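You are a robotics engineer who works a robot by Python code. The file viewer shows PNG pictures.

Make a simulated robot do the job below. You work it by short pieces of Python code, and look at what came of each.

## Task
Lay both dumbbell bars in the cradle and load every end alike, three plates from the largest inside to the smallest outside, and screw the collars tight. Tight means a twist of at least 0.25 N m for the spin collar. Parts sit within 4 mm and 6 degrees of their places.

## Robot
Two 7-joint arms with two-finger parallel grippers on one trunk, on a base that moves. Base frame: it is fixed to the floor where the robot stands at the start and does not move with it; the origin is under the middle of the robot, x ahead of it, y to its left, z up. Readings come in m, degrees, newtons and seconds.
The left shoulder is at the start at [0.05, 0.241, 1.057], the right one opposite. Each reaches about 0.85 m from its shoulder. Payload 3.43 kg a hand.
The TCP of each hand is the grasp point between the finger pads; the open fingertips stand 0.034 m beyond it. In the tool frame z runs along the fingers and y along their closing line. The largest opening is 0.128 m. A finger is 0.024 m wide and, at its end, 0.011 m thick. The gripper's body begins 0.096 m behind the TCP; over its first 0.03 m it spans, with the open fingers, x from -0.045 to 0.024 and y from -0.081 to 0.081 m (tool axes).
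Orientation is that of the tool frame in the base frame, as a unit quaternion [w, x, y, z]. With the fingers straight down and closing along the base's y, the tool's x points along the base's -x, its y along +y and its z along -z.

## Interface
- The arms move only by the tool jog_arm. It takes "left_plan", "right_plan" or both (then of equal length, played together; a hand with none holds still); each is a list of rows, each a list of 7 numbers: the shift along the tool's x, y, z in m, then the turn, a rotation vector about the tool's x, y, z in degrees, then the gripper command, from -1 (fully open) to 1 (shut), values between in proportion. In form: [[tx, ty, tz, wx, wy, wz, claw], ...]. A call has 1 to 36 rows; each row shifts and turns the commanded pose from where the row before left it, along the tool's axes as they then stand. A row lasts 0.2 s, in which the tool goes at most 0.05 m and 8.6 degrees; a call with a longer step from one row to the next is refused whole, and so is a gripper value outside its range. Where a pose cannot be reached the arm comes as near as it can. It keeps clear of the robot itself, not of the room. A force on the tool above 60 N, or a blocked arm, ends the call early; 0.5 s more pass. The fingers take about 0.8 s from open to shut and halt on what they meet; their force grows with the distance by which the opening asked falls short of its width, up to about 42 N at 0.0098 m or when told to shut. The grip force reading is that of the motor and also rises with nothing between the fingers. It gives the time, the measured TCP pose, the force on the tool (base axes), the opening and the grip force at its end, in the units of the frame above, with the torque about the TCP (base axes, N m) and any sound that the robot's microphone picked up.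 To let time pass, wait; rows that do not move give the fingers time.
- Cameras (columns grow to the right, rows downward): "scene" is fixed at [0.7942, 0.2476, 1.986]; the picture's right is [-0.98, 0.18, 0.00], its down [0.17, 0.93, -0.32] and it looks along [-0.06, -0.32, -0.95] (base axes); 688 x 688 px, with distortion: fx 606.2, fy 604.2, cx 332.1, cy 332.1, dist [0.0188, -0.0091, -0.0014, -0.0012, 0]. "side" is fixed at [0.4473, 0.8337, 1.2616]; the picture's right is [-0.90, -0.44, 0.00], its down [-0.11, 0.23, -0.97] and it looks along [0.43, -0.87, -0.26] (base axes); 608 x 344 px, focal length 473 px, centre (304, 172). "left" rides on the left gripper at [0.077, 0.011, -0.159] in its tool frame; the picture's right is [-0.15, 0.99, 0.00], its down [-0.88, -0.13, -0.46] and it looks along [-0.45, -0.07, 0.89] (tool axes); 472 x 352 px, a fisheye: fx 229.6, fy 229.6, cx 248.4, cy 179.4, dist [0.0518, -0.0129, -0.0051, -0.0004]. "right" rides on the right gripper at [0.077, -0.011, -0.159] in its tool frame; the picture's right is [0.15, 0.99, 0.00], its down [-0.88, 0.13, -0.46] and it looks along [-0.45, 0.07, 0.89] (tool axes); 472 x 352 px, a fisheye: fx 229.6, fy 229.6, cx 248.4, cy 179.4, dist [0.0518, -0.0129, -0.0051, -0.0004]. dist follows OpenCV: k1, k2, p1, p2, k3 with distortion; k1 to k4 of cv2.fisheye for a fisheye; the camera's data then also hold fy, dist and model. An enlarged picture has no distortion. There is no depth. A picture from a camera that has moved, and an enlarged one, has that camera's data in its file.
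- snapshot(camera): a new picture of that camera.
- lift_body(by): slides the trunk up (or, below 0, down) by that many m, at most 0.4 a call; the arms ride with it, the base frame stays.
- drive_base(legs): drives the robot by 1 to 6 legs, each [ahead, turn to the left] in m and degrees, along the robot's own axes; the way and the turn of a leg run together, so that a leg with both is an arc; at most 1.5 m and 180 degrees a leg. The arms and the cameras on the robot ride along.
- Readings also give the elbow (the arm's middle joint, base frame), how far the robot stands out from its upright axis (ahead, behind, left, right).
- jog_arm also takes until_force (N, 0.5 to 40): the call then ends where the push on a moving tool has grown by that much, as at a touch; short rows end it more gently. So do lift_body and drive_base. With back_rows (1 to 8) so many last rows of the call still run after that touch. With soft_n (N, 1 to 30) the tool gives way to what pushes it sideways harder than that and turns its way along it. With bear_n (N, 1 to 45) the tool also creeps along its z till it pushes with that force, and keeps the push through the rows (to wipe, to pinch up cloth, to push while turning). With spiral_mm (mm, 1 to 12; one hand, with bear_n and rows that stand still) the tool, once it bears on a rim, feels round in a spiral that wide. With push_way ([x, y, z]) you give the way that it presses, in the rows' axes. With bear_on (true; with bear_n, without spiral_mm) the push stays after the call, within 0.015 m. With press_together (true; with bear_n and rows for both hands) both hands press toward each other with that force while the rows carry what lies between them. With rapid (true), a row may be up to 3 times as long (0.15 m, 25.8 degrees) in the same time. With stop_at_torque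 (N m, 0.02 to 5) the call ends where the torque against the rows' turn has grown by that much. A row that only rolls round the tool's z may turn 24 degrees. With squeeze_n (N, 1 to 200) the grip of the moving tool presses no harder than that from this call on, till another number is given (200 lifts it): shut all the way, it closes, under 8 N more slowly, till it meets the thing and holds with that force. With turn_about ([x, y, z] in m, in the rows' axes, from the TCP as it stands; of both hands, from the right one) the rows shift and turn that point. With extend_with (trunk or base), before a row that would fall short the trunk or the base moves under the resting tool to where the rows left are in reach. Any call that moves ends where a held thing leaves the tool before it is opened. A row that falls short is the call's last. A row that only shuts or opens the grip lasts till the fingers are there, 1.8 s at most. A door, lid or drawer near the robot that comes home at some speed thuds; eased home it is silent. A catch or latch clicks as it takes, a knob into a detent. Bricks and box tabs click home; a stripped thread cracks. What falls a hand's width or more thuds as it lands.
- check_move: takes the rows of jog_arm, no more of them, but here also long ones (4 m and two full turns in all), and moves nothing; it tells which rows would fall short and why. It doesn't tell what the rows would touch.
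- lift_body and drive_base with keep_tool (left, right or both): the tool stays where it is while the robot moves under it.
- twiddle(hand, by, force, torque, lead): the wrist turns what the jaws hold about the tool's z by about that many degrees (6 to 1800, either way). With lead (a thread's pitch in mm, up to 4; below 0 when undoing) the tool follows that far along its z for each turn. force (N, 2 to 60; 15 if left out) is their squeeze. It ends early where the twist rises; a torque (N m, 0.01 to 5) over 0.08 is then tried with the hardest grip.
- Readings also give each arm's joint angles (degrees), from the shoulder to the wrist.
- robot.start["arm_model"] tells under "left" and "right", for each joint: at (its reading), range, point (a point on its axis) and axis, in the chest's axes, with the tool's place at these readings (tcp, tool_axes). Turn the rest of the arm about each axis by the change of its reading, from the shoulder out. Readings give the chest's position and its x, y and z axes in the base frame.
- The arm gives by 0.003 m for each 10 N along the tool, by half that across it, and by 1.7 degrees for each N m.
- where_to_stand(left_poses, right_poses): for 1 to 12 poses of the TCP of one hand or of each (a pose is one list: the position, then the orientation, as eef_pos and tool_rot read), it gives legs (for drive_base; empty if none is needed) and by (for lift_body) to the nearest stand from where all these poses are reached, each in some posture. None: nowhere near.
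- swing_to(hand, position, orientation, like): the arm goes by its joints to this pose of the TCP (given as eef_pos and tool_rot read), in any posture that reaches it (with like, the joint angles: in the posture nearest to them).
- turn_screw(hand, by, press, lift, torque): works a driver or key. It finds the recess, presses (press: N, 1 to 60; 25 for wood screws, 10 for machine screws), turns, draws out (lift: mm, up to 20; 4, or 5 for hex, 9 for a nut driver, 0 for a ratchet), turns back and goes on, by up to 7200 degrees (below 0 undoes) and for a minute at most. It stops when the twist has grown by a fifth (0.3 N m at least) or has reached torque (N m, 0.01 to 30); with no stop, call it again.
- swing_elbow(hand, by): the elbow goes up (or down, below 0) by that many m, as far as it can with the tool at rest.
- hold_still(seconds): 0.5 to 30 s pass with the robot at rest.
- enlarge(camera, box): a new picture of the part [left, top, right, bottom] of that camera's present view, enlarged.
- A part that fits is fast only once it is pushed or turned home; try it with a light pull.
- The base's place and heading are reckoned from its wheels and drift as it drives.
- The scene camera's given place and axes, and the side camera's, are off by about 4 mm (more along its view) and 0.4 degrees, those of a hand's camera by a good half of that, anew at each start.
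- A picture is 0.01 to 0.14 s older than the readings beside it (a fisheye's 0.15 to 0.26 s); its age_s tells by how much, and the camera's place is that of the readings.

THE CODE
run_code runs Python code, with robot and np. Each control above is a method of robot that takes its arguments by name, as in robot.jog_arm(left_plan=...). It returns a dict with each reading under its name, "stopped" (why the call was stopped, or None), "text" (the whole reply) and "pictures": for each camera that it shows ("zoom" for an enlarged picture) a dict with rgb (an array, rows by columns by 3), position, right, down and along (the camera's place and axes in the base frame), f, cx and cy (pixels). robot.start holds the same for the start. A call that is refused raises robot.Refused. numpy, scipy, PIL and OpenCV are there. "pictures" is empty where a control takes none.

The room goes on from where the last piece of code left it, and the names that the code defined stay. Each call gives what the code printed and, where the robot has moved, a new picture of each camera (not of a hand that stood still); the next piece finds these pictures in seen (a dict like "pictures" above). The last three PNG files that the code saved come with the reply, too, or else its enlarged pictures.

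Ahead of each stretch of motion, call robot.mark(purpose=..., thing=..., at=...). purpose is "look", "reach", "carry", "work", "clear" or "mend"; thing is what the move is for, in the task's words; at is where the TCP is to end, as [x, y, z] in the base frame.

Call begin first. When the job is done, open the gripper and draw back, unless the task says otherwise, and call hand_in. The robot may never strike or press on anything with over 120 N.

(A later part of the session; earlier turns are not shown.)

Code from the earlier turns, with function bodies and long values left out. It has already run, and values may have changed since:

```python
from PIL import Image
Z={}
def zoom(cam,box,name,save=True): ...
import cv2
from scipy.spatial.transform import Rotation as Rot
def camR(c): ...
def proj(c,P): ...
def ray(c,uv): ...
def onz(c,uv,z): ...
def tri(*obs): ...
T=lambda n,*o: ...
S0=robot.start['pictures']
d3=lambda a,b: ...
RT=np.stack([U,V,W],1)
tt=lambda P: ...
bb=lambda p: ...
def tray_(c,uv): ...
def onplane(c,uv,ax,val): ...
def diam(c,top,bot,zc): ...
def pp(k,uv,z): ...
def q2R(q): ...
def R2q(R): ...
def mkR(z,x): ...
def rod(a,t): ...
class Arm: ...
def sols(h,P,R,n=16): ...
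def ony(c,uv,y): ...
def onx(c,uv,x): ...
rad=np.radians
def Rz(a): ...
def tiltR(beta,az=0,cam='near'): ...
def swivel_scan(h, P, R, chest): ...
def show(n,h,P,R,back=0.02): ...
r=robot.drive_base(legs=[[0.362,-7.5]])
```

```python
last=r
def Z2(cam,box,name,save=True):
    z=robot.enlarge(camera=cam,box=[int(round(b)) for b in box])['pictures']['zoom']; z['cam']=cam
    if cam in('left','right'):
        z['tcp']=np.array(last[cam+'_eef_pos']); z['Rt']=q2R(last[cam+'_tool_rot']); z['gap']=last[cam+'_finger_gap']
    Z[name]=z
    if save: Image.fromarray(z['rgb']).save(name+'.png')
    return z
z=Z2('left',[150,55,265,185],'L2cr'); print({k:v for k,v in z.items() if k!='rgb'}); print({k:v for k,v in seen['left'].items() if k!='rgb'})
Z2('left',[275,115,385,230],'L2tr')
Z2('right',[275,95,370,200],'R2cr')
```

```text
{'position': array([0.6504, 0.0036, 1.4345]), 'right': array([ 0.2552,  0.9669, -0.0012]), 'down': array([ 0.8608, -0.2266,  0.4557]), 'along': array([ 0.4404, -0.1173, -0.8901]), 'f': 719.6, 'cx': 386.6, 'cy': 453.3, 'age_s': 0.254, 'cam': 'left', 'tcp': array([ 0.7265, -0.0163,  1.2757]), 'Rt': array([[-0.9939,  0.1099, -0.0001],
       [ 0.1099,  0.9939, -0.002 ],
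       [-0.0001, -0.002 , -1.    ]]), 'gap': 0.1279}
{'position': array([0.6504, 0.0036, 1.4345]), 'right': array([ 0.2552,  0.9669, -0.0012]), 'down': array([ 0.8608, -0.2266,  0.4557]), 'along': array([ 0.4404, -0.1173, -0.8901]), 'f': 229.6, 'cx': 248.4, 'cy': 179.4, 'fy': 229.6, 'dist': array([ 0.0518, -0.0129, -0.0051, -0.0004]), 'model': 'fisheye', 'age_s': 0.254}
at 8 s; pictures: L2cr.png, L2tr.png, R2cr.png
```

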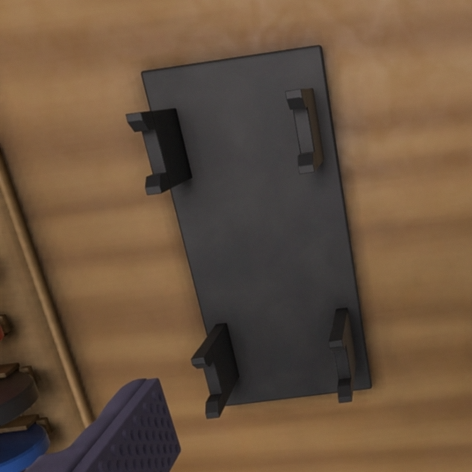

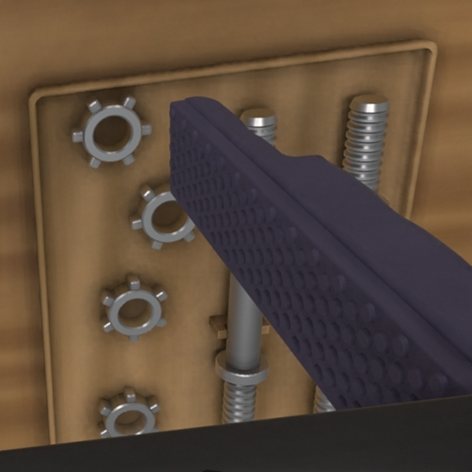

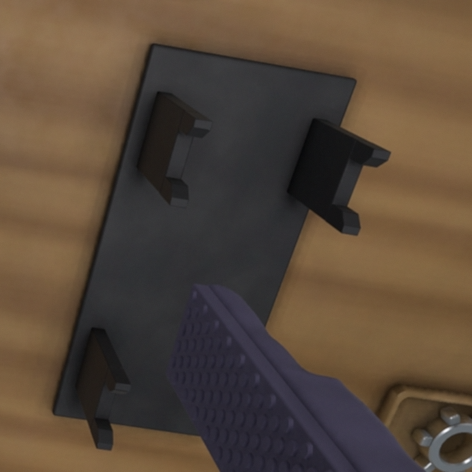

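```python
src=r'''
from scipy.spatial import ConvexHull
from scipy.ndimage import map_coordinates, gaussian_filter
from scipy.sparse import lil_matrix
PV={};PR={}
def par(n,v,s): PV[n]=float(v);PR[n]=(float(v),float(s))
def rv(r):
    t=np.linalg.norm(r); return np.eye(3) if t<1e-12 else rod(np.array(r)/t,t)
BOXS=np.array([[a,b,c] for a in(-1,1) for b in(-1,1) for c in(-1,1)],float)
def box(lo,hi):
    lo=np.array(lo);hi=np.array(hi); return (lo+hi)/2+BOXS*(hi-lo)/2
NA=72; CA=np.stack([np.cos(np.arange(NA)*2*np.pi/NA),np.sin(np.arange(NA)*2*np.pi/NA)],1)
def lathe(c,ax,prof):
    ax=np.array(ax,float); ax/=np.linalg.norm(ax); h=np.array([0,0,1.]) if abs(ax[2])<.8 else np.array([1.,0,0])
    e1=np.cross(ax,h); e1/=np.linalg.norm(e1); e2=np.cross(ax,e1); ring=CA@np.stack([e1,e2])
    return np.concatenate([np.array(c)+ax*a+ring*r for a,r in prof])
class Rec(dict):
    def __getitem__(s,k): s.used.add(k); return dict.__getitem__(s,k)
def deps(f):
    r=Rec(PV); r.used=set(); f(r); return r.used
EP={0:np.zeros(3)}   # epoch pivots (table frame)
def epT(p,e):
    R=rod(np.array([0,0,1.]),p['e%d_y'%e]); return R,EP[e]-R@EP[e]+np.array([p['e%d_u'%e],p['e%d_v'%e],0])
def toolW(p,st,h):
    R,t=epT(p,st['ep']); return R@st[h][0]+t,R@st[h][1]
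def camW(p,v):
    n=v['cam']; dp=np.array([p[n+'_p%d'%i] for i in range(3)]); dr=rv([p[n+'_r%d'%i] for i in range(3)])
    pos=RT.T@np.array(v['position']); R=RT.T@camR(v).T
    if n in('left','right'):
        Rt=v['st'][n][1]; pos=pos+Rt@dp; R=R@dr
        Re,t=epT(p,v['st']['ep']); return Re@pos+t,Re@R
    return pos+dp,R@dr
def camD(v,p=None):
    pos,R=camW(PV if p is None else p,v); c={k:v[k] for k in('f','cx','cy','fy','dist','model') if k in v}
    c.update(position=pos,right=R[:,0],down=R[:,1],along=R[:,2]); return c
class Prim:
    def __init__(s,name,f,grp,use=True,ok=None,flat=False,w=1.): s.name,s.f,s.grp,s.use,s.ok,s.flat,s.w=name,f,grp,use,ok,flat,w
def crT(p,X): return X@rod(np.array([0,0,1.]),p['cr_y']).T+np.array([p['cr_u'],p['cr_v'],0])
def cradle():
    L=[Prim('base',lambda p:crT(p,box([-p['b_u'],-p['b_v'],p['b_z']-0.005],[p['b_u'],p['b_v'],p['b_z']])),'cr',ok=lambda X:X[:,2]>PV['b_z']-0.001)]
    for a in(-1,1):
      for b in(-1,1):
        L.append(Prim('post',lambda p,a=a,b=b:crT(p,box([-p['hw'],-p['ht'],p['b_z']],[p['hw'],p['ht'],p['zf']])+[a*p['pu'],b*p['pv'],0]),'cr'))
        for c in(-1,1):
            def f(p,a=a,b=b,c=c):
                pr=[(p['nh'],p['zf']),(p['hw'],p['zf']),(p['hw'],p['zt']),(p['nh']+p['ec'],p['zt']),(p['nh'],p['zt']-p['eh'])]
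                return crT(p,np.array([[a*p['pu']+c*x,b*p['pv']+y*p['ht'],z] for x,z in pr for y in(-1,1)]))
            L.append(Prim('ear',f,'cr'))
    return L
def plate_prof(p,k):
    r=p['r'+k];t=p['t'+k]/2;c=p['ch']; return [(-t,r-c),(-t+c,r),(t-c,r),(t,r-c)]
def rackplate(n):
    k=n[0]
    return [Prim(n,lambda p:lathe([p[n+'_u'],p[n+'_v'],p['rk_z']+p['r'+k]],[1,p[n+'_a'],p[n+'_b']],plate_prof(p,k)),n,ok=lambda X:X[:,2]>0.892)]
def barprims(n,cf):
    L=[Prim(n+'h',lambda p:lathe(*cf(p),[(-p['sh_i'],p['bar_r']),(p['sh_i'],p['bar_r'])]),n,ok=lambda X:np.abs((X-cf(PV)[0])@cf(PV)[1])<0.055,w=.5)]
    for s in(-1,1):
        L.append(Prim(n+'s',lambda p,s=s:lathe(*cf(p),[(s*p['sh_i'],p['sh_r']-.001),(s*(p['sh_i']+.001),p['sh_r']),(s*(p['sh_o']-.001),p['sh_r']),(s*p['sh_o'],p['sh_r']-.001)]),n,w=.5))
        L.append(Prim(n+'e',lambda p,s=s:lathe(*cf(p),[(s*p['sh_o'],p['bar_r']),(s*(p['bar_l']-0.003),p['bar_r']),(s*p['bar_l'],p['bar_r']-0.002)]),n,ok=lambda X:np.abs((X-cf(PV)[0])@cf(PV)[1])>PV['bar_l']-0.002,w=.5))
    return L
def unit(a): a=np.array(a,float); return a/np.linalg.norm(a)
def traybar(n): return barprims(n,lambda p:(np.array([p[n+'_u'],p[n+'_v'],p['tb_z']]),unit([1,p[n+'_a'],0])))
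def traycollar(n):
    c=lambda p:[p[n+'_u'],p[n+'_v'],p['c_z']]
    return [Prim(n+'o',lambda p:lathe(c(p),[0,0,1],[(0,p['c_ro'])]),n,flat=True),Prim(n+'i',lambda p:lathe(c(p),[0,0,1],[(0,p['c_ri'])]),n,flat=True)]
def handprims(st,h,own):
    def X(p,A): t,R=toolW(p,st,h); return A@R.T+t
    g=st[h][2]/2; L=[]
    for s in(-1,1):
        def ok(P):
            t,R=toolW(PV,st,h); Q=(P-t)@R; return (Q[:,2]>0.002)|((np.abs(Q[:,1])<g+0.002)&(Q[:,2]>-0.03))
        L.append(Prim(h+'f',lambda p,s=s:X(p,box([-p['f_w'],s*(g+p['f_g']),-0.04],[p['f_w'],s*(g+p['f_t']),p['f_z']])),h,ok=ok,w=.7,use=st[h][2]>0.1 or not own or True))
        L.append(Prim(h+'F',lambda p,s=s:X(p,box([-0.0105,s*(g+0.003),-0.1],[0.0135,s*(g+0.019),-0.003])),h,use=False))
    L.append(Prim(h+'B',lambda p:X(p,box([-0.027,-max(.066,g+.02),-0.15],[0.027,max(.066,g+.02),-0.09])),h,use=False))
    if not own:
        L.append(Prim(h+'B2',lambda p:X(p,box([-0.05,-.025,-0.19],[0.1,.025,-0.14])),h,use=False))
        L.append(Prim(h+'B3',lambda p:X(p,box([-0.05,-.025,-0.14],[0.0,.025,-0.09])),h,use=False))
        w=st[h][0]-st[h][1][:,2]*0.236; e=st[h][3]
        for a,b in((st[h][0]-st[h][1][:,2]*0.19,w),(w,e),(e,st[h][4])):
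            L.append(Prim(h+'A',lambda p,a=a,b=b:np.concatenate([a+BOXS*0.055,b+BOXS*0.055]),h,use=False))
    return L
def state(r,ep):
    st={'ep':ep}; ch=np.array(r['chest position']); ca=np.array(r['chest axes'])
    for h,s in(('left',1),('right',-1)):
        st[h]=(tt(r[h+'_eef_pos']),RT.T@q2R(r[h+'_tool_rot']),r[h+'_finger_gap'],tt(r[h+'_elbow']),tt(ch+0.05*ca[0]+s*0.24*ca[1]))
    return st
def mkview(z,cam,r,ep,objs):
    v=dict(z); v['cam']=cam; v['st']=state(r,ep)
    v['prims']=[q for o in objs for q in o]+handprims(v['st'],'left',cam=='left')+handprims(v['st'],'right',cam=='right')
    v['im']=gaussian_filter(np.sqrt(z['rgb'].astype(np.float32)),(1.0,1.0,0)); return v
def samples(v,step=7):
    c=camD(v); H,Wd=v['rgb'].shape[:2]; Xs=[q.f(PV) for q in v['prims']]; o=c['position']; out=[]
    eq=[None if q.flat else ConvexHull(X,qhull_options='QJ').equations for q,X in zip(v['prims'],Xs)]
    eq=[None if e is None else np.unique(e.round(5),axis=0) for e in eq]
    def hit(e,D):
        nd=D@e[:,:3].T; d0=-(e[:,:3]@o+e[:,3])
        with np.errstate(all='ignore'): t=d0/nd
        t0=np.where(nd<0,t,-1e9).max(1); t1=np.where(nd>0,t,1e9).min(1)
        return (t0<t1)&(t1>0),t0
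    for qi,(q,X) in enumerate(zip(v['prims'],Xs)):
        if not q.use or ((X-o)@c['along']).min()<0.02: continue
        uv=proj(c,X)
        if uv[:,0].max()<0 or uv[:,1].max()<0 or uv[:,0].min()>Wd or uv[:,1].min()>H: continue
        hv=ConvexHull(uv).vertices; A=hv;B=np.roll(hv,-1); ln=np.linalg.norm(uv[B]-uv[A],axis=1); cum=np.r_[0,np.cumsum(ln)]
        s=np.arange(step/2,cum[-1],step); k=np.searchsorted(cum,s)-1; f=(s-cum[k])/ln[k]
        zA=(X[A[k]]-o)@c['along']; zB=(X[B[k]]-o)@c['along']; f3=f*zA/(f*zA+(1-f)*zB)
        P=X[A[k]]*(1-f3[:,None])+X[B[k]]*f3[:,None]; tg=(uv[B[k]]-uv[A[k]])/ln[k][:,None]; n=np.stack([tg[:,1],-tg[:,0]],1)
        m=proj(c,P); ok=(m[:,0]>8)&(m[:,1]>8)&(m[:,0]<Wd-8)&(m[:,1]<H-8)
        if len(X)<=12: ok&=(f*ln[k]>3)&((1-f)*ln[k]>3)
        if q.ok is not None: ok&=q.ok(P)
        if not ok.any(): continue
        k,f3,P,n,m=k[ok],f3[ok],P[ok],n[ok],m[ok]; ok=np.ones(len(k),bool); zP=(P-o)@c['along']
        for off in(4,-3):
            mm=m+n*off; D=np.stack([(mm[:,0]-c['cx'])/c['f'],(mm[:,1]-c['cy'])/c['f'],np.ones(len(mm))],1)@camR(c)
            for qj,e in enumerate(eq):
                if qj==qi or e is None: continue
                hh,t0=hit(e,D); same=v['prims'][qj].grp==q.grp
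                if off>0: ok&=~(hh&((t0<zP)|same))
                elif not same: ok&=~(hh&(t0<zP-0.002))
        if ok.any(): out.append(dict(q=q,a=A[k][ok],b=B[k][ok],f=f3[ok],n=n[ok],m=m[ok],z=zP[ok]))
    return out
def detect(v,rng_mm,step=7):
    S=samples(v,step); o=[]
    for s in S:
        K=int(np.clip(rng_mm*1e-3*v['f']/np.median(s['z']),2,40)); ts=np.arange(-K-1,K+1.01,0.5); n=s['n']; tg=np.stack([-n[:,1],n[:,0]],1); pr=0
        for dt in(-1.5,0,1.5):
            xy=s['m'][:,None,:]+ts[None,:,None]*n[:,None,:]+dt*tg[:,None,:]
            pr=pr+np.stack([map_coordinates(v['im'][:,:,ch],[xy[...,1],xy[...,0]],order=1,mode='nearest') for ch in range(3)],-1)/3
        g=np.linalg.norm(pr[:,2:]-pr[:,:-2],axis=2); tc=ts[1:-1]; j=(g*(1-0.3*(tc/(K+1))**2)).argmax(1); i=np.arange(len(j))
        ok=(j>0)&(j<len(tc)-1)&(g[i,j]>0.25); j=np.clip(j,1,len(tc)-2)
        a,b,c=g[i,j-1],g[i,j],g[i,j+1]; d=np.clip(0.5*(a-c)/np.minimum(a-2*b+c,-1e-6),-1,1)*0.5
        s['e']=s['m']+n*(tc[j]+d)[:,None]
        for k in('a','b','f','n','m','e','z'): s[k]=s[k][ok]
        if ok.sum()>=2: o.append(s)
    v['S']=o
def sres(p,c,s):
    X=s['q'].f(p); P=X[s['a']]*(1-s['f'][:,None])+X[s['b']]*s['f'][:,None]
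    return ((proj(c,P)-s['e'])*s['n']).sum(1)
EXTRA=[]
def solve(views,free=None,it=3,sig=0.7):
    names=[n for n in PV if PR[n][1]>0 and (free is None or free(n))]; ix={n:i for i,n in enumerate(names)}
    for _ in range(it):
        H=np.diag([1/PR[n][1]**2 for n in names]); g=np.array([(PV[n]-PR[n][0])/PR[n][1]**2 for n in names])
        for v in views:
            c=camD(v); cd=[n for n in deps(lambda p:camW(p,v)) if n in ix]; cs={}
            for n in cd: p=dict(PV); p[n]+=1e-5; cs[n]=camD(v,p)
            for s in v['S']:
                r0=sres(PV,c,s); qd=deps(s['q'].f); dn=list(set(cd)|{n for n in qd if n in ix})
                if not dn: continue
                J=[]
                for n in dn:
                    p=dict(PV); p[n]+=1e-5; J.append((sres(p,cs.get(n,c),s)-r0)/1e-5)
                J=np.array(J).T; sg=np.hypot(sig,0.00025*v['f']/s['z']); w=s['q'].w/sg**2/(1+(r0/sg/1.5)**2)/max(1,len(r0)/8)
                I=[ix[n] for n in dn]; H[np.ix_(I,I)]+=J.T@(J*w[:,None]); g[I]+=J.T@(w*r0)
        for f in EXTRA:
            r0=np.atleast_1d(f(PV)); dn=[n for n in deps(f) if n in ix]
            if not dn: continue
            J=np.array([(np.atleast_1d(f({**PV,n:PV[n]+1e-6}))-r0)/1e-6 for n in dn]).T; I=[ix[n] for n in dn]; H[np.ix_(I,I)]+=J.T@J; g[I]+=J.T@r0
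        d=np.linalg.solve(H,-g)
        for n in names: PV[n]+=d[ix[n]]
    C=np.linalg.inv(H); return {n:np.sqrt(C[ix[n],ix[n]]) for n in names}
def fit(views,ranges=(6,3,1.5,1),free=None,allv=None):
    for rg in ranges:
        for v in views: detect(v,rg)
        sd=solve(views if allv is None else allv,free,sig=max(0.7,rg*0.4))
    return sd
def report(views):
    for i,v in enumerate(views):
        c=camD(v); r=[sres(PV,c,s)*s['z']/v['f']*1e3 for s in v['S']]
        if r: r=np.concatenate(r); print(i,v['cam'],len(r),'med %.2f mm'%np.median(np.abs(r)),end=' | ')
    print()
def overlay(v,name=None,sc=1):
    im=cv2.resize(np.ascontiguousarray(v['rgb']),None,fx=sc,fy=sc,interpolation=cv2.INTER_CUBIC)
    for s in samples(v,5):
        for m in s['m']: cv2.circle(im,(int(round(((m[0]+.5)*sc-.5)*8)),int(round(((m[1]+.5)*sc-.5)*8))),7,(0,255,0),-1,cv2.LINE_AA,3)
    if name: Image.fromarray(im).save(name+'.png')
    return im
def pv(*pre,sd=None): print('; '.join('%s %.4f'%(n,PV[n])+('(%.1f)'%(sd[n]*1e3) if sd and n in sd else '') for n in PV if n.startswith(pre)))
'''
open('vis.py','w').write(src); exec(src)
for c,sp,sr in(('scene',.004,.4),('side',.004,.4),('left',.0022,.22),('right',.0022,.22)):
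    for i in range(3): par(c+'_p%d'%i,0,sp); par(c+'_r%d'%i,0,rad(sr))
for k in 'uvy': par('e0_'+k,0,0)
EP[1]=tt([0.2863,-0.0186,0]); par('e1_u',0,.01);par('e1_v',0,.01);par('e1_y',0,.015)
for n,v_,s in [('cr_u',.7488,.01),('cr_v',-.0204,.01),('cr_y',0,.02),('b_u',.1295,.003),('b_v',.0645,.003),('b_z',.859,.005),('pu',.0802,.002),('pv',.05,.002),('hw',.024,.002),('ht',.005,.002),('zf',.922,.005),('zt',.945,.005),('nh',.0137,.002),('ec',.005,.002),('eh',.009,.003),
  ('rK',.0625,.001),('rB',.0525,.001),('rR',.045,.001),('tK',.017,.002),('tB',.014,.002),('tR',.0127,.002),('ch',.002,.001),('rk_z',.853,.005),
  ('sh_i',.06,.002),('sh_o',.07,.002),('sh_r',.02,.001),('bar_r',.0125,.0005),('bar_l',.145,.003),('tb_z',.882,.005),('c_z',.8735,.005),('c_ro',.0205,.002),('c_ri',.0145,.002),
  ('f_w',.0118,.0003),('f_g',0.0002,.0005),('f_t',.0108,.0005),('f_z',.0338,.0003)]: par(n,v_,s)
PL=['K1','R2','B3','R4','K5','B6','R7','K8','R9','B10','K11','B12']
for i,n in enumerate(PL): par(n+'_u',.6393+i*.04745,.01);par(n+'_v',-.2807,.01);par(n+'_a',0,.015);par(n+'_b',0,.01)
for n,a,b in(('bar1',.9875,.308),('bar2',.9875,.3825)): par(n+'_u',a,.01);par(n+'_v',b,.01);par(n+'_a',0,.02)
for n,a,b in(('c4',.8488,.2089),('c3',.9187,.2501),('c2',.9986,.2244),('c1',1.1065,.221)): par(n+'_u',a,.01);par(n+'_v',b,.01)
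OBJ={'cr':cradle(),'bar1':traybar('bar1'),'bar2':traybar('bar2')}
for n in PL: OBJ[n]=rackplate(n)
for n in('c1','c2','c3','c4'): OBJ[n]=traycollar(n)
VW=[mkview(Z[k],'scene',robot.start,0,OBJ.values()) for k in('c','tray','p1','p2','p3','g1','g2')]+[mkview(Z[k],'side',robot.start,0,OBJ.values()) for k in('stray','scr','sp1','sp2','g3')]
import time;t0=time.time()
sd=fit(VW,(5,3,2,1.2)); report(VW); print(time.time()-t0)
pv('scene','side','cr_','b_','p','h','z','n','e','r','t','ch','sh','bar','c','f_')
ims=[overlay(VW[i]) for i in(0,1,2,5)]; Image.fromarray(np.vstack([np.hstack(ims[:2]),np.hstack(ims[2:])])).save('o1.png')
ims=[overlay(VW[i]) for i in(7,8,9,11)]; Image.fromarray(np.vstack([np.hstack(ims[:2]),np.hstack(ims[2:])])).save('o2.png')
```

```text
0 scene 172 med 0.07 mm | 1 scene 400 med 0.19 mm | 2 scene 224 med 0.06 mm | 3 scene 298 med 0.10 mm | 4 scene 316 med 0.07 mm | 5 scene 34 med 0.17 mm | 6 scene 43 med 0.10 mm | 7 side 215 med 0.29 mm | 8 side 308 med 0.22 mm | 9 side 249 med 0.13 mm | 10 side 313 med 0.12 mm | 11 side 57 med 0.26 mm | 
17.920422077178955
scene_p0 0.0014; scene_r0 0.0001; scene_p1 0.0002; scene_r1 0.0011; scene_p2 -0.0045; scene_r2 -0.0043; side_p0 -0.0035; side_r0 0.0025; side_p1 -0.0003; side_r1 -0.0007; side_p2 -0.0028; side_r2 0.0003; right_p0 0.0000; right_r0 0.0000; right_p1 0.0000; right_r1 0.0000; right_p2 0.0000; right_r2 0.0000; e0_u 0.0000; e0_v 0.0000; e0_y 0.0000; e1_u 0.0000; e1_v 0.0000; e1_y 0.0000; cr_u 0.7477; cr_v -0.0185; cr_y 0.0061; b_u 0.1296; b_v 0.0648; b_z 0.8590; pu 0.0799; pv 0.0502; hw 0.0238; ht 0.0045; zf 0.9219; zt 0.9444; nh 0.0132; ec 0.0057; eh 0.0079; rK 0.0620; rB 0.0522; rR 0.0449; tK 0.0149; tB 0.0128; tR 0.0117; ch 0.0017; rk_z 0.8552; sh_i 0.0600; sh_o 0.0697; sh_r 0.0199; bar_r 0.0125; bar_l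 0.1441; tb_z 0.8810; c_z 0.8715; c_ro 0.0201; c_ri 0.0138; f_w 0.0123; f_g 0.0009; f_t 0.0108; f_z 0.0338; bar1_u 0.9870; bar1_v 0.3085; bar1_a 0.0072; bar2_u 0.9865; bar2_v 0.3835; bar2_a 0.0063; c4_u 0.8483; c4_v 0.2097; c3_u 0.9180; c3_v 0.2517; c2_u 0.9979; c2_v 0.2264; c1_u 1.1057; c1_v 0.2228
at 8 s; pictures: o1.png, o2.png
```

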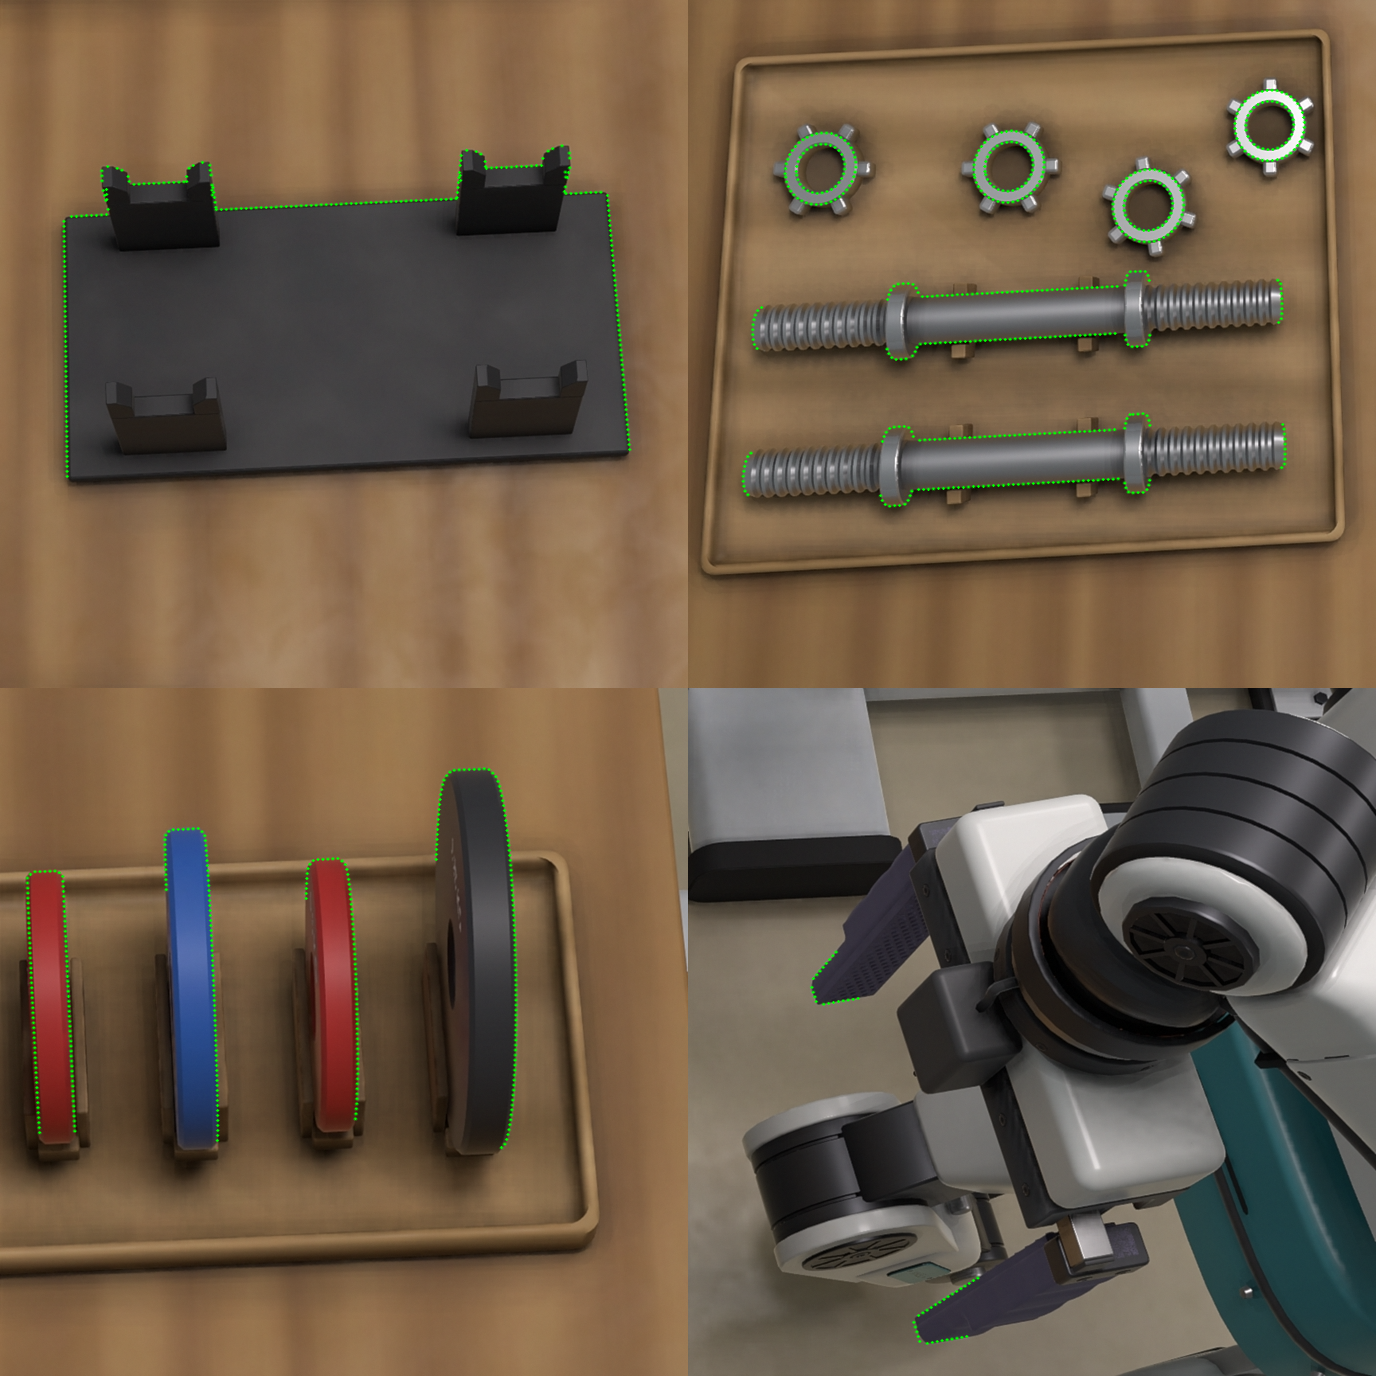

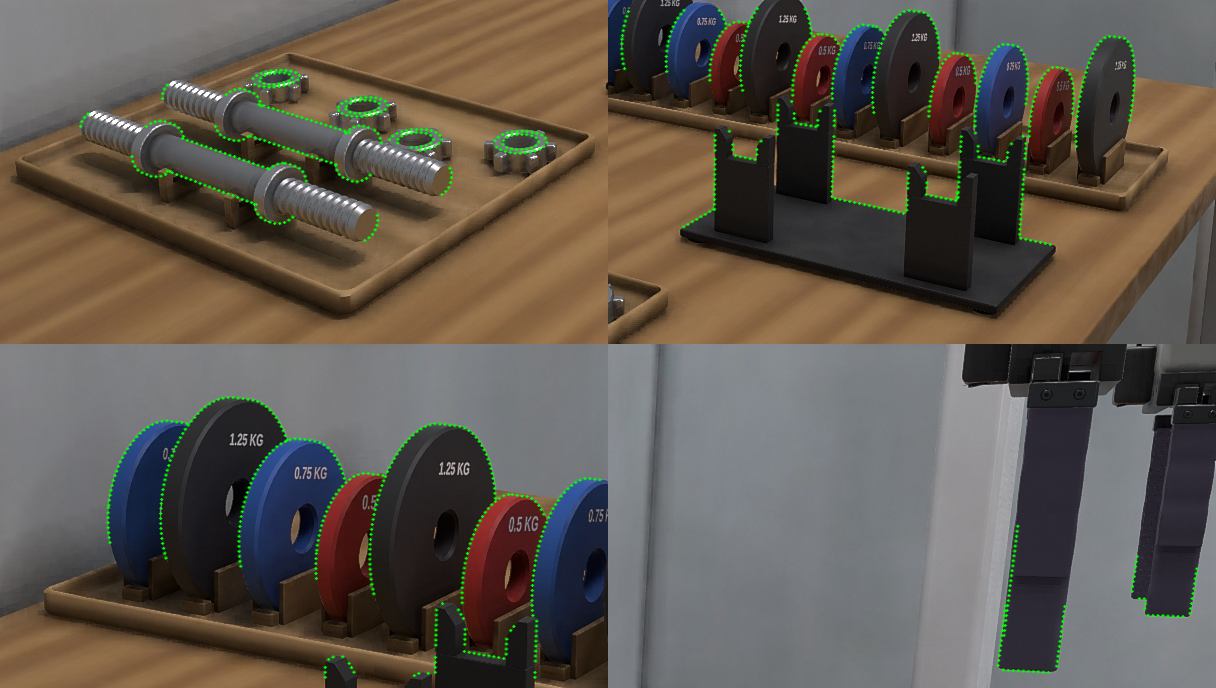

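```python
EPOCH=1
def rawcam(cam):
    c=dict(seen[cam] if cam in seen else S0[cam]); return c
RAW={c:dict(seen[c]) for c in('scene','side','left','right')}
def look(cam,P,half,objs=None,snap=False):
    """enlarged view centred on table-frame (odometry) point P, half = half width in m"""
    if cam in('left','right'):
        RAW[cam]=robot.snapshot(camera=cam)['pictures'][cam] if snap else RAW[cam]
    c=RAW[cam]; Pb=bb(P); uv=proj(c,Pb)[0]; d=np.linalg.norm(Pb-c['position']); H,Wd=c['rgb'].shape[:2]
    hp=max(half/d*c['f'],Wd/12); hv=hp*(H/Wd if cam=='side' else 1)
    b=[max(0,uv[0]-hp),max(0,uv[1]-hv),min(Wd,uv[0]+hp),min(H,uv[1]+hv)]
    z=robot.enlarge(camera=cam,box=[int(round(x)) for x in b])['pictures']['zoom']
    return mkview(z,cam,last,EPOCH,OBJ.values() if objs is None else objs)
def tipv(h,s):
    st=state(last,EPOCH); return st[h][0]+st[h][1]@np.array([0,s*st[h][2]/2,0.015])
def sheet(vs,name,ov=True,cols=3,size=460):
    ims=[]
    for v in vs:
        im=overlay(v) if ov else v['rgb']; s=size/im.shape[1]; im=cv2.resize(im,None,fx=s,fy=s,interpolation=cv2.INTER_AREA)
        o=np.zeros((size,size,3),np.uint8); o[:im.shape[0],:im.shape[1]]=im[:size,:size]; ims.append(o)
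    cols=min(cols,len(ims))
    while len(ims)%cols: ims.append(np.zeros((size,size,3),np.uint8))
    Image.fromarray(np.vstack([np.hstack(ims[i:i+cols]) for i in range(0,len(ims),cols)])).save(name+'.png')
N=[look('left',[.75,-.02,.88],.16),look('left',[.95,.27,.87],.16),look('left',[.74,-.28,.92],.15),look('left',tipv('left',1),.035),look('left',tipv('left',-1),.035),
   look('right',[.75,-.02,.88],.16),look('right',[.72,-.28,.92],.13),look('right',[.92,-.28,.92],.13),look('right',tipv('right',1),.035),look('right',tipv('right',-1),.035),
   look('side',(tipv('left',0)),.1),look('side',tipv('right',0),.1),look('scene',tipv('left',1),.06),look('scene',tipv('right',1),.06)]
sd=fit(N,(10,6,3),free=lambda n:n.startswith(('e1_','left','right')))
VW+=N
sd=fit(VW,(2,1.2)); report(VW)
pv('scene','side','left','right','e1','cr_','zf','rk','tb','c_z','f_','rK','rB','rR','t',sd=sd)
sheet(N[:12],'o1',cols=4,size=340)
```

```text
0 scene 175 med 0.07 mm | 1 scene 399 med 0.26 mm | 2 scene 229 med 0.07 mm | 3 scene 304 med 0.11 mm | 4 scene 308 med 0.06 mm | 5 scene 33 med 0.19 mm | 6 scene 41 med 0.16 mm | 7 side 215 med 0.28 mm | 8 side 308 med 0.17 mm | 9 side 249 med 0.14 mm | 10 side 311 med 0.12 mm | 11 side 48 med 0.57 mm | 12 left 126 med 0.18 mm | 13 left 181 med 0.18 mm | 14 left 176 med 0.11 mm | 15 left 249 med 0.17 mm | 16 left 125 med 0.07 mm | 17 right 124 med 0.10 mm | 18 right 224 med 0.12 mm | 19 right 148 med 0.14 mm | 20 right 126 med 0.15 mm | 21 right 168 med 0.12 mm | 22 side 110 med 0.10 mm | 24 scene 33 med 0.14 mm | 
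scene_p0 0.0005(0.8); scene_r0 -0.0038(0.8); scene_p1 -0.0028(0.7); scene_r1 0.0000(0.8); scene_p2 -0.0010(0.9); scene_r2 -0.0027(0.6); side_p0 -0.0025(0.6); side_r0 0.0015(0.7); side_p1 0.0012(0.8); side_r1 0.0000(0.6); side_p2 -0.0008(0.7); side_r2 0.0019(0.5); left_p0 -0.0017(0.2); left_r0 -0.0018(0.7); left_p1 -0.0012(0.2); left_r1 0.0029(0.9); left_p2 -0.0007(0.4); left_r2 0.0020(0.8); right_p0 0.0008(0.2); right_r0 -0.0047(0.9); right_p1 0.0021(0.2); right_r1 -0.0036(0.9); right_p2 -0.0052(0.5); right_r2 0.0025(0.9); e1_u 0.0020(0.3); e1_v -0.0007(0.5); e1_y 0.0047(1.1); cr_u 0.7483(0.3); cr_v -0.0180(0.3); cr_y 0.0044(0.9); zf 0.9223(0.4); rK 0.0620(0.1); rB 0.0522(0.1); rR 0.0447(0.1); tK 0.0148(0.2); tB 0.0128(0.2); tR 0.0117(0.2); rk_z 0.8556(0.6); tb_z 0.8823(0.5); c_z 0.8726(0.5); f_w 0.0118(0.1); f_g 0.0010(0.1); f_t 0.0106(0.1); f_z 0.0339(0.3)
at 8 s; pictures: o1.png
```

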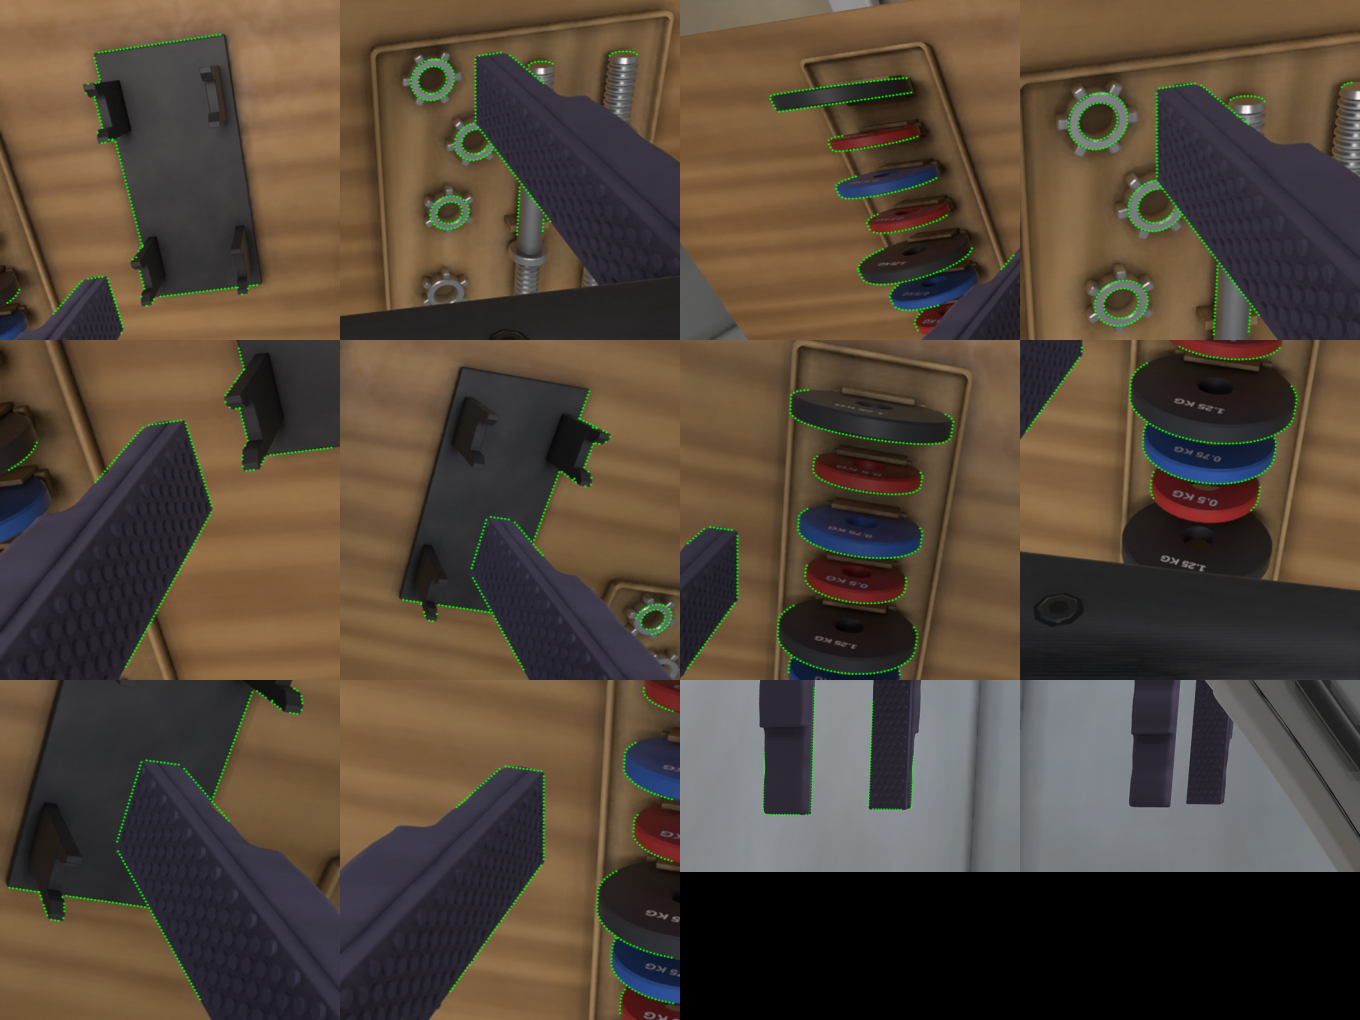

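```python
src2=r'''
SID=[0]; SMAP={}
def state(r,ep):
    st={'ep':ep}; ch=np.array(r['chest position']); ca=np.array(r['chest axes'])
    for h,s in(('left',1),('right',-1)):
        st[h]=(tt(r[h+'_eef_pos']),RT.T@q2R(r[h+'_tool_rot']),r[h+'_finger_gap'],tt(r[h+'_elbow']),tt(ch+0.05*ca[0]+s*0.24*ca[1]))
        key=(h,ep,tuple(r[h+'_eef_pos']),tuple(r[h+'_tool_rot']))
        if key not in SMAP: SMAP[key]='s%d%s'%(len(SMAP),h[0])
        st[h+'id']=SMAP[key]
    return st
def regstate(st):
    for h in('left','right'):
        n=st[h+'id']
        if n+'_p0' not in PV:
            for i in range(3): par(n+'_p%d'%i,0,.0004); par(n+'_r%d'%i,0,rad(.08))
def serr(p,st,h):
    n=st[h+'id']
    if n+'_p0' not in PV: return np.zeros(3),np.eye(3)
    return np.array([p[n+'_p%d'%i] for i in range(3)]),rv([p[n+'_r%d'%i] for i in range(3)])
def toolW(p,st,h):
    R,t=epT(p,st['ep']); dp,dR=serr(p,st,h); return R@(st[h][0]+dp)+t,R@dR@st[h][1]
def camW(p,v):
    n=v['cam']; dp=np.array([p[n+'_p%d'%i] for i in range(3)]); dr=rv([p[n+'_r%d'%i] for i in range(3)])
    pos=RT.T@np.array(v['position']); R=RT.T@camR(v).T
    if n in('left','right'):
        st=v['st']; t0,Rt=st[n][:2]; pos=pos+Rt@dp; R=R@dr; ep_,eR=serr(p,st,n); pos=t0+ep_+eR@(pos-t0); R=eR@R
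        Re,t=epT(p,st['ep']); return Re@pos+t,Re@R
    return pos+dp,R@dr
def mkview(z,cam,r,ep,objs):
    v=dict(z); v['cam']=cam; v['st']=state(r,ep); regstate(v['st'])
    v['prims']=[q for o in objs for q in o]+handprims(v['st'],'left',cam=='left')+handprims(v['st'],'right',cam=='right')
    v['im']=gaussian_filter(np.sqrt(z['rgb'].astype(np.float32)),(1.0,1.0,0)); return v
def w2o(P,R=None):   # world (table) -> odometry base frame
    Re,t=epT(PV,EPOCH); Pb=RT@Re.T@(np.array(P,float)-t); return Pb if R is None else (Pb,RT@Re.T@R)
def o2w(P,R):
    Re,t=epT(PV,EPOCH); return Re@RT.T@np.array(P)+t,Re@RT.T@R
def meas(h): return o2w(last[h+'_eef_pos'],q2R(last[h+'_tool_rot']))
CMD={}; GRIP={'left':-1.,'right':-1.}
def sync(h): CMD[h]=(np.array(last[h+'_eef_pos']),q2R(last[h+'_tool_rot']))
def cmd(h): return o2w(*CMD[h])
def gcmd(gap): return float(np.clip(1-2*gap/0.128,-1,1))
def rlog(R): return Rot.from_matrix(R).as_rotvec()
def interp(a,b,s): return (a[0]+(b[0]-a[0])*s, rv(rlog(b[1]@a[1].T)*s)@a[1])
def dense(wps,blend,vm,wm):
    pts=[wps[0]]
    for i in range(1,len(wps)):
        a,b=wps[i-1],wps[i]
        if i==len(wps)-1: s0=pts[-1]; pts+=[interp(s0,b,s) for s in np.linspace(0,1,41)[1:]]; break
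        c=wps[i+1]; bl=blend[i-1] if isinstance(blend,(list,tuple)) else blend
        f1=min(.5,bl/max(np.linalg.norm(b[0]-a[0]),1e-6)); f2=min(.5,bl/max(np.linalg.norm(c[0]-b[0]),1e-6))
        p1=interp(b,a,f1); p2=interp(b,c,f2); s0=pts[-1]
        pts+=[interp(s0,p1,s) for s in np.linspace(0,1,41)[1:]]
        pts+=[interp(interp(p1,b,s),interp(b,p2,s),s) for s in np.linspace(0,1,21)[1:]]
    L=[0]+[max(np.linalg.norm(b[0]-a[0])/vm,np.linalg.norm(rlog(b[1]@a[1].T))/rad(wm)) for a,b in zip(pts,pts[1:])]
    return pts,np.cumsum(L)
def path(start,wps,vm=.04,wm=8.,blend=.04,ramp=2.,n=None):
    pts,L=dense([start]+[(np.array(p,float),R) for p,R in wps],blend,vm,wm); T=L[-1]
    if n is None: n=max(1,int(np.ceil(T+ramp)))
    rp=min(ramp,n/2); t=(np.arange(n*20)+.5)/20; v=np.ones_like(t) if rp<=0 else np.minimum(1,np.minimum(t,n-t)/rp); s=np.cumsum(v)[19::20]; s=s/s[-1]*T
    out=[]
    for x in s:
        k=int(np.clip(np.searchsorted(L,x),1,len(L)-1)); out.append(interp(pts[k-1],pts[k],np.clip((x-L[k-1])/max(L[k]-L[k-1],1e-12),0,1)))
    return out
def torows(h,poses,grips):
    p,R=CMD[h]; rows=[]
    for (P,Q),g in zip(poses,grips):
        P,Q=w2o(P,Q); rows.append([float(x) for x in np.r_[R.T@(P-p),np.degrees(rlog(R.T@Q)),g]]); p,R=P,Q
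    return rows,(p,R)
def brief(r,hs):
    for h in hs:
        P,R=meas(h); c=cmd(h)
        print('%s t=%.1f P'%(h[0],r['time_s']),P,'err',((P-c[0])*1e3).round(1),np.degrees(rlog(R@c[1].T)).round(1),'F',tt(r[h+'_ft_force']).round(1),'T',tt(r[h+'_ft_torque']).round(2),'gap',r[h+'_finger_gap'],'gf',r[h+'_gripper_force'],'J',np.round(r[h+'_joint angles']).astype(int).tolist())
    ex=[l for l in r['text'].split('\n') if not l.startswith(('time_s','left_','right_','trunk travel','robot x','stands out','chest','stops so far'))]
    if ex: print('   >>',' | '.join(ex))
def upd(r):
    global last
    last=r
    for c,p in r['pictures'].items():
        if c in RAW: RAW[c]=p
def run(plans,quiet=False,**kw):
    """plans: {hand:(poses,grips)}"""
    n=max(len(p[0]) for p in plans.values()); a={}; ends={}
    for h,(poses,grips) in plans.items():
        if not isinstance(grips,(list,tuple,np.ndarray)): grips=[GRIP[h] if grips is None else grips]*len(poses)
        poses=list(poses)+[poses[-1]]*(n-len(poses)); grips=list(grips)+[grips[-1]]*(n-len(grips))
        a[h],ends[h]=torows(h,poses,grips)
    for i in range(0,n,36):
        r=robot.jog_arm(**{h+'_plan':a[h][i:i+36] for h in a},**kw); upd(r)
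        if r['stopped']: break
    for h in a:
        GRIP[h]=a[h][-1][6]
        if r['stopped'] or 'commanded pose is now' in r['text'] or 'bear_n' in kw or 'soft_n' in kw: sync(h)
        else: CMD[h]=ends[h]
    if not quiet: brief(r,list(a))
    return r
def go(h,wps,grip=None,hold=0,vm=.04,wm=8.,blend=.04,ramp=2.,**kw):
    ps=path(cmd(h),wps,vm,wm,blend,ramp); ps+=[ps[-1]]*hold
    return run({h:(ps,grip)},**kw)
def grip(h,g,**kw): return run({h:([cmd(h)],g)},**kw)
def chk(h,wps,**kw):
    ps=path(cmd(h),wps,**kw); ps=ps if len(ps)<=36 else [ps[i] for i in np.linspace(0,len(ps)-1,36).round().astype(int)]
    rows,_=torows(h,ps,[GRIP[h]]*len(ps)); print(len(rows),robot.check_move(**{h+'_plan':rows})['text'])
def mark(purpose,thing,P): robot.mark(purpose=purpose,thing=thing,at=[round(float(x),4) for x in w2o(P)])
def swing(h,P,R,like=None):
    Pb,Rb=w2o(P,R); kw={} if like is None else dict(like=[float(x) for x in like])
    r=robot.swing_to(hand=h,position=[float(x) for x in Pb],orientation=R2q(Rb),**kw); upd(r)
    if r['stopped']: sync(h)
    else: CMD[h]=(Pb,Rb)
    brief(r,[h]); return r
def look(cam,P,half,objs=None):
    c=RAW[cam]
    if cam in('left','right'):
        Rt=q2R(last[cam+'_tool_rot']); c=dict(c); m=HC[cam]; c['position']=np.array(last[cam+'_eef_pos'])+Rt@m[0]; A=Rt@m[1]; c['right'],c['down'],c['along']=A.T; Pb=w2o(P)
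    else: Pb=bb(P)
    uv=proj(c,Pb)[0]; d=np.linalg.norm(Pb-c['position']); H,Wd=c['rgb'].shape[:2]
    hp=max(half/d*c['f'],Wd/12); hv=hp*(H/Wd if cam=='side' else 1)
    b=[max(0,uv[0]-hp),max(0,uv[1]-hv),min(Wd,uv[0]+hp),min(H,uv[1]+hv)]
    z=robot.enlarge(camera=cam,box=[int(round(x)) for x in b])['pictures']['zoom']
    return mkview(z,cam,last,EPOCH,OBJ.values() if objs is None else objs)
def tipv(h,s):
    P,R=meas(h); return P+R@np.array([0,s*last[h+'_finger_gap']/2,0.015])
def chestW():
    return o2w(last['chest position'],np.array(last['chest axes']).T)
def showik(n,h,P,R,ch=None,k=3):
    cp,cR=chestW() if ch is None else ch
    w=np.array(P)-R[:,2]*0.236; sh=cp+cR@[0.05,0.2411*(1 if h=='left' else -1),0]
    print(n,h,'dist %.3f'%np.linalg.norm(w-sh))
    for o in swivel_scan(h,cR.T@(np.array(P)-cp),cR.T@R,np.zeros(3))[:k]: print('     m %.0f'%o[0],o[1],(cp+cR@o[2]).round(2))
'''
open('mot.py','w').write(src2); exec(src2)
HC={}
for h in('left','right'):
    Rt=q2R(last[h+'_tool_rot']); HC[h]=(Rt.T@(RAW[h]['position']-np.array(last[h+'_eef_pos'])),Rt.T@camR(RAW[h]).T); sync(h)
for v in VW:
    rr=robot.start if v['st']['ep']==0 else last
    v['st'].update(state(rr,v['st']['ep'])); regstate(v['st'])
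sd=fit(VW,(1.5,1.0)); report(VW)
pv('scene','side','left','right','e1','cr_','zf','rk','tb','c_z','f_','rK','rB','rR','t','bar',sd=sd)
def barG(n,beta=25):
    R=tiltR(beta,np.degrees(PV[n+'_a'])); return np.array([PV[n+'_u'],PV[n+'_v'],PV['tb_z']])-R[:,2]*0.018,R
def slot(a): return crT(PV,np.array([a*PV['pu'],0,PV['zf']+0.0125]))
def barP(a,beta=25):
    R=tiltR(beta,-90+np.degrees(PV['cr_y'])); return slot(a)-R[:,2]*0.018,R
G=barG('bar1'); showik('g1','left',*G); showik('g2','left',*barG('bar2')); showik('pf','left',*barP(1)); showik('pn','left',*barP(-1))
up=np.array([0,0,1.])
chk('left',[(G[0]-G[1][:,2]*.08,G[1]),G,(G[0]+up*.12,G[1]),(barP(1)[0]+up*.07,barP(1)[1]),barP(1)])
```

```text
0 scene 176 med 0.07 mm | 1 scene 398 med 0.25 mm | 2 scene 215 med 0.06 mm | 3 scene 278 med 0.09 mm | 4 scene 311 med 0.06 mm | 5 scene 33 med 0.13 mm | 6 scene 41 med 0.19 mm | 7 side 216 med 0.28 mm | 8 side 309 med 0.18 mm | 9 side 250 med 0.13 mm | 10 side 312 med 0.11 mm | 11 side 49 med 0.40 mm | 12 left 129 med 0.15 mm | 13 left 182 med 0.17 mm | 14 left 175 med 0.11 mm | 15 left 248 med 0.16 mm | 16 left 124 med 0.07 mm | 17 right 125 med 0.09 mm | 18 right 223 med 0.12 mm | 19 right 148 med 0.15 mm | 20 right 125 med 0.13 mm | 21 right 166 med 0.10 mm | 22 side 109 med 0.08 mm | 24 scene 32 med 0.11 mm | 
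scene_p0 0.0004(1.0); scene_r0 -0.0034(1.0); scene_p1 -0.0033(1.0); scene_r1 0.0001(0.9); scene_p2 -0.0019(1.2); scene_r2 -0.0013(1.1); side_p0 -0.0012(1.1); side_r0 0.0014(0.7); side_p1 0.0006(1.2); side_r1 0.0013(1.1); side_p2 -0.0011(0.8); side_r2 0.0021(0.6); left_p0 -0.0018(0.3); left_r0 -0.0018(1.4); left_p1 -0.0009(0.3); left_r1 0.0018(1.4); left_p2 -0.0006(0.5); left_r2 0.0020(1.0); right_p0 0.0005(0.3); right_r0 -0.0040(1.6); right_p1 0.0018(0.4); right_r1 -0.0025(1.5); right_p2 -0.0049(0.6); right_r2 0.0013(1.3); e1_u 0.0020(0.6); e1_v -0.0008(0.8); e1_y 0.0032(1.7); cr_u 0.7482(0.5); cr_v -0.0187(0.6); cr_y 0.0029(1.3); zf 0.9221(0.5); rK 0.0620(0.1); rB 0.0522(0.1); rR 0.0446(0.1); tK 0.0149(0.2); tB 0.0129(0.2); tR 0.0118(0.2); rk_z 0.8553(0.7); bar_r 0.0125(0.1); bar_l 0.1446(0.2); tb_z 0.8821(0.7); c_z 0.8724(0.6); f_w 0.0118(0.1); f_g 0.0009(0.1); f_t 0.0105(0.2); f_z 0.0339(0.3); bar1_u 0.9885(0.9); bar1_v 0.3083(0.9); bar1_a 0.0037(2.0); bar2_u 0.9882(0.9); bar2_v 0.3833(0.9); bar2_a 0.0033(2.0)
g1 left dist 0.553
     m 20 [  93.   32.  -99.   58.  -96.   63. -152.] [0.6  0.42 1.14]
     m 9 [ 66. -14.  36.  58. 148.  88. 158.] [0.62 0.2  1.02]
     m 7 [109. -16. 138.  58.  64.  46. 145.] [0.62 0.2  1.21]
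g2 left dist 0.563
     m 45 [ 82.  36. -75.  53.  72. -70.  15.] [0.59 0.44 1.1 ]
     m 26 [ 62.  18. -12.  53.  22. -89.  -2.] [0.6  0.36 1.01]
     m 12 [103. -11. 125.  53.  76.  54. 137.] [0.63 0.23 1.19]
pf left dist 0.528
     m 36 [ 92.  13. -86.  68. 105. -75. -37.] [0.64 0.32 1.14]
     m 33 [ 101.   12. -102.   68.  -60.   66.  139.] [0.63 0.32 1.18]
pn left dist 0.382
     m 34 [ 96.  25. -90. 110.  99. -66.  -7.] [0.61 0.38 1.16]
     m 20 [ 130.   14. -127.  110.  -43.   35.  152.] [0.57 0.33 1.31]
     m 3 [  56.    8.  -45.  110. -111.  109.  169.] [0.59 0.3  0.97]
30 left hand would fall short: row 21, 22, 23, 24, 25, 26, 27, 28 (row 21: joint 7 at its end (1 is at the shoulder); short by 0.026 m and 7.0 degrees; another posture of the arm reaches the last pose; with extend_with the robot looks for a place from which the rows are in reach)
at 8 s; pictures: scene, side
```

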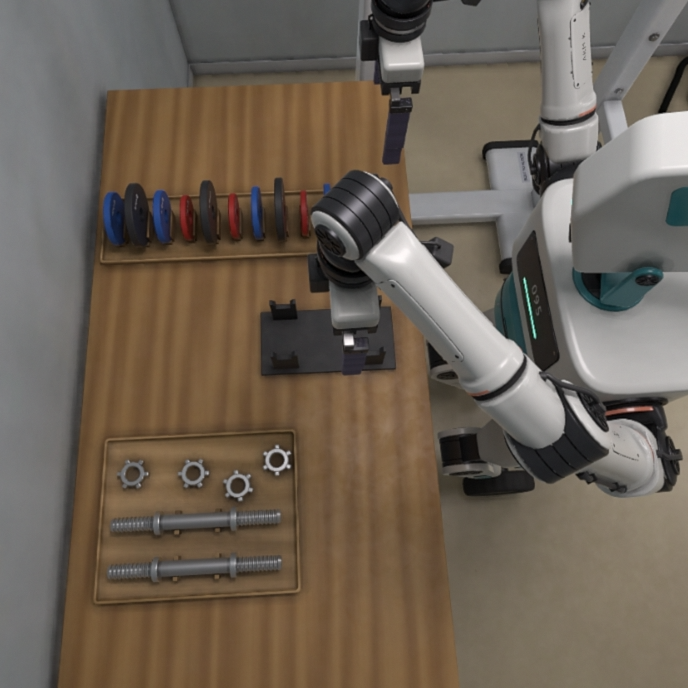

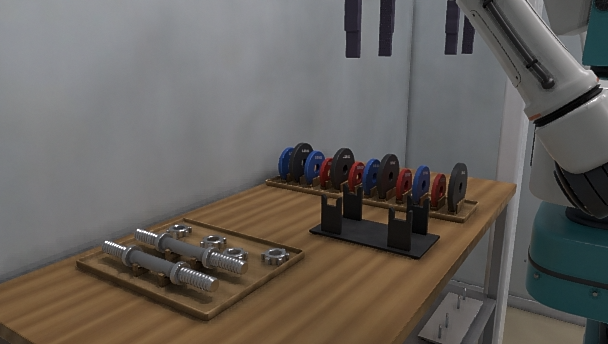

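```python
G=barG('bar1')
mark('reach','dumbbell bar',G[0])
r=swing('left',G[0]-G[1][:,2]*.13,G[1],like=[100,32,-92,65,85,-80,15])
def keep(N,free=None,rg=(3,1.5,1.0)):
    global sd
    for g_ in rg:
        for v in N: detect(v,g_)
        sd=solve(VW+N,free,it=2,sig=max(.7,g_*.4))
    VW.extend(N); report(N)
N=[look('left',[.97,.31,.88],.17),look('left',[.9,.25,.88],.08),look('scene',tipv('left',1),.08),look('side',tipv('left',0),.12)]
keep(N); pv('left','e1','bar1','tb','zf','cr_',sd=sd); sheet(N,'o1',cols=4,size=340)
```

```text
l t=14.0 P [0.9252 0.3089 1.0176] err [-0.8  0.8  1.4] [-0.  -0.  -0.3] F [ 0.2 -0.5  0.1] T [0.01 0.   0.01] gap 0.1279 gf 0.1 J [96, 40, -80, 75, 77, -83, 33]
0 left 246 med 0.29 mm | 1 left 220 med 0.25 mm | 2 scene 138 med 0.07 mm | 3 side 98 med 0.19 mm | 
left_p0 -0.0018(0.3); left_r0 -0.0015(1.2); left_p1 -0.0009(0.3); left_r1 0.0017(1.2); left_p2 -0.0006(0.4); left_r2 0.0027(0.9); e1_u 0.0018(0.5); e1_v -0.0010(0.7); e1_y 0.0033(1.4); cr_u 0.7482(0.4); cr_v -0.0186(0.6); cr_y 0.0027(1.3); zf 0.9225(0.4); tb_z 0.8829(0.5); bar1_u 0.9882(0.7); bar1_v 0.3083(0.8); bar1_a 0.0033(1.6)
at 14 s; pictures: scene, left, side, o1.png
```

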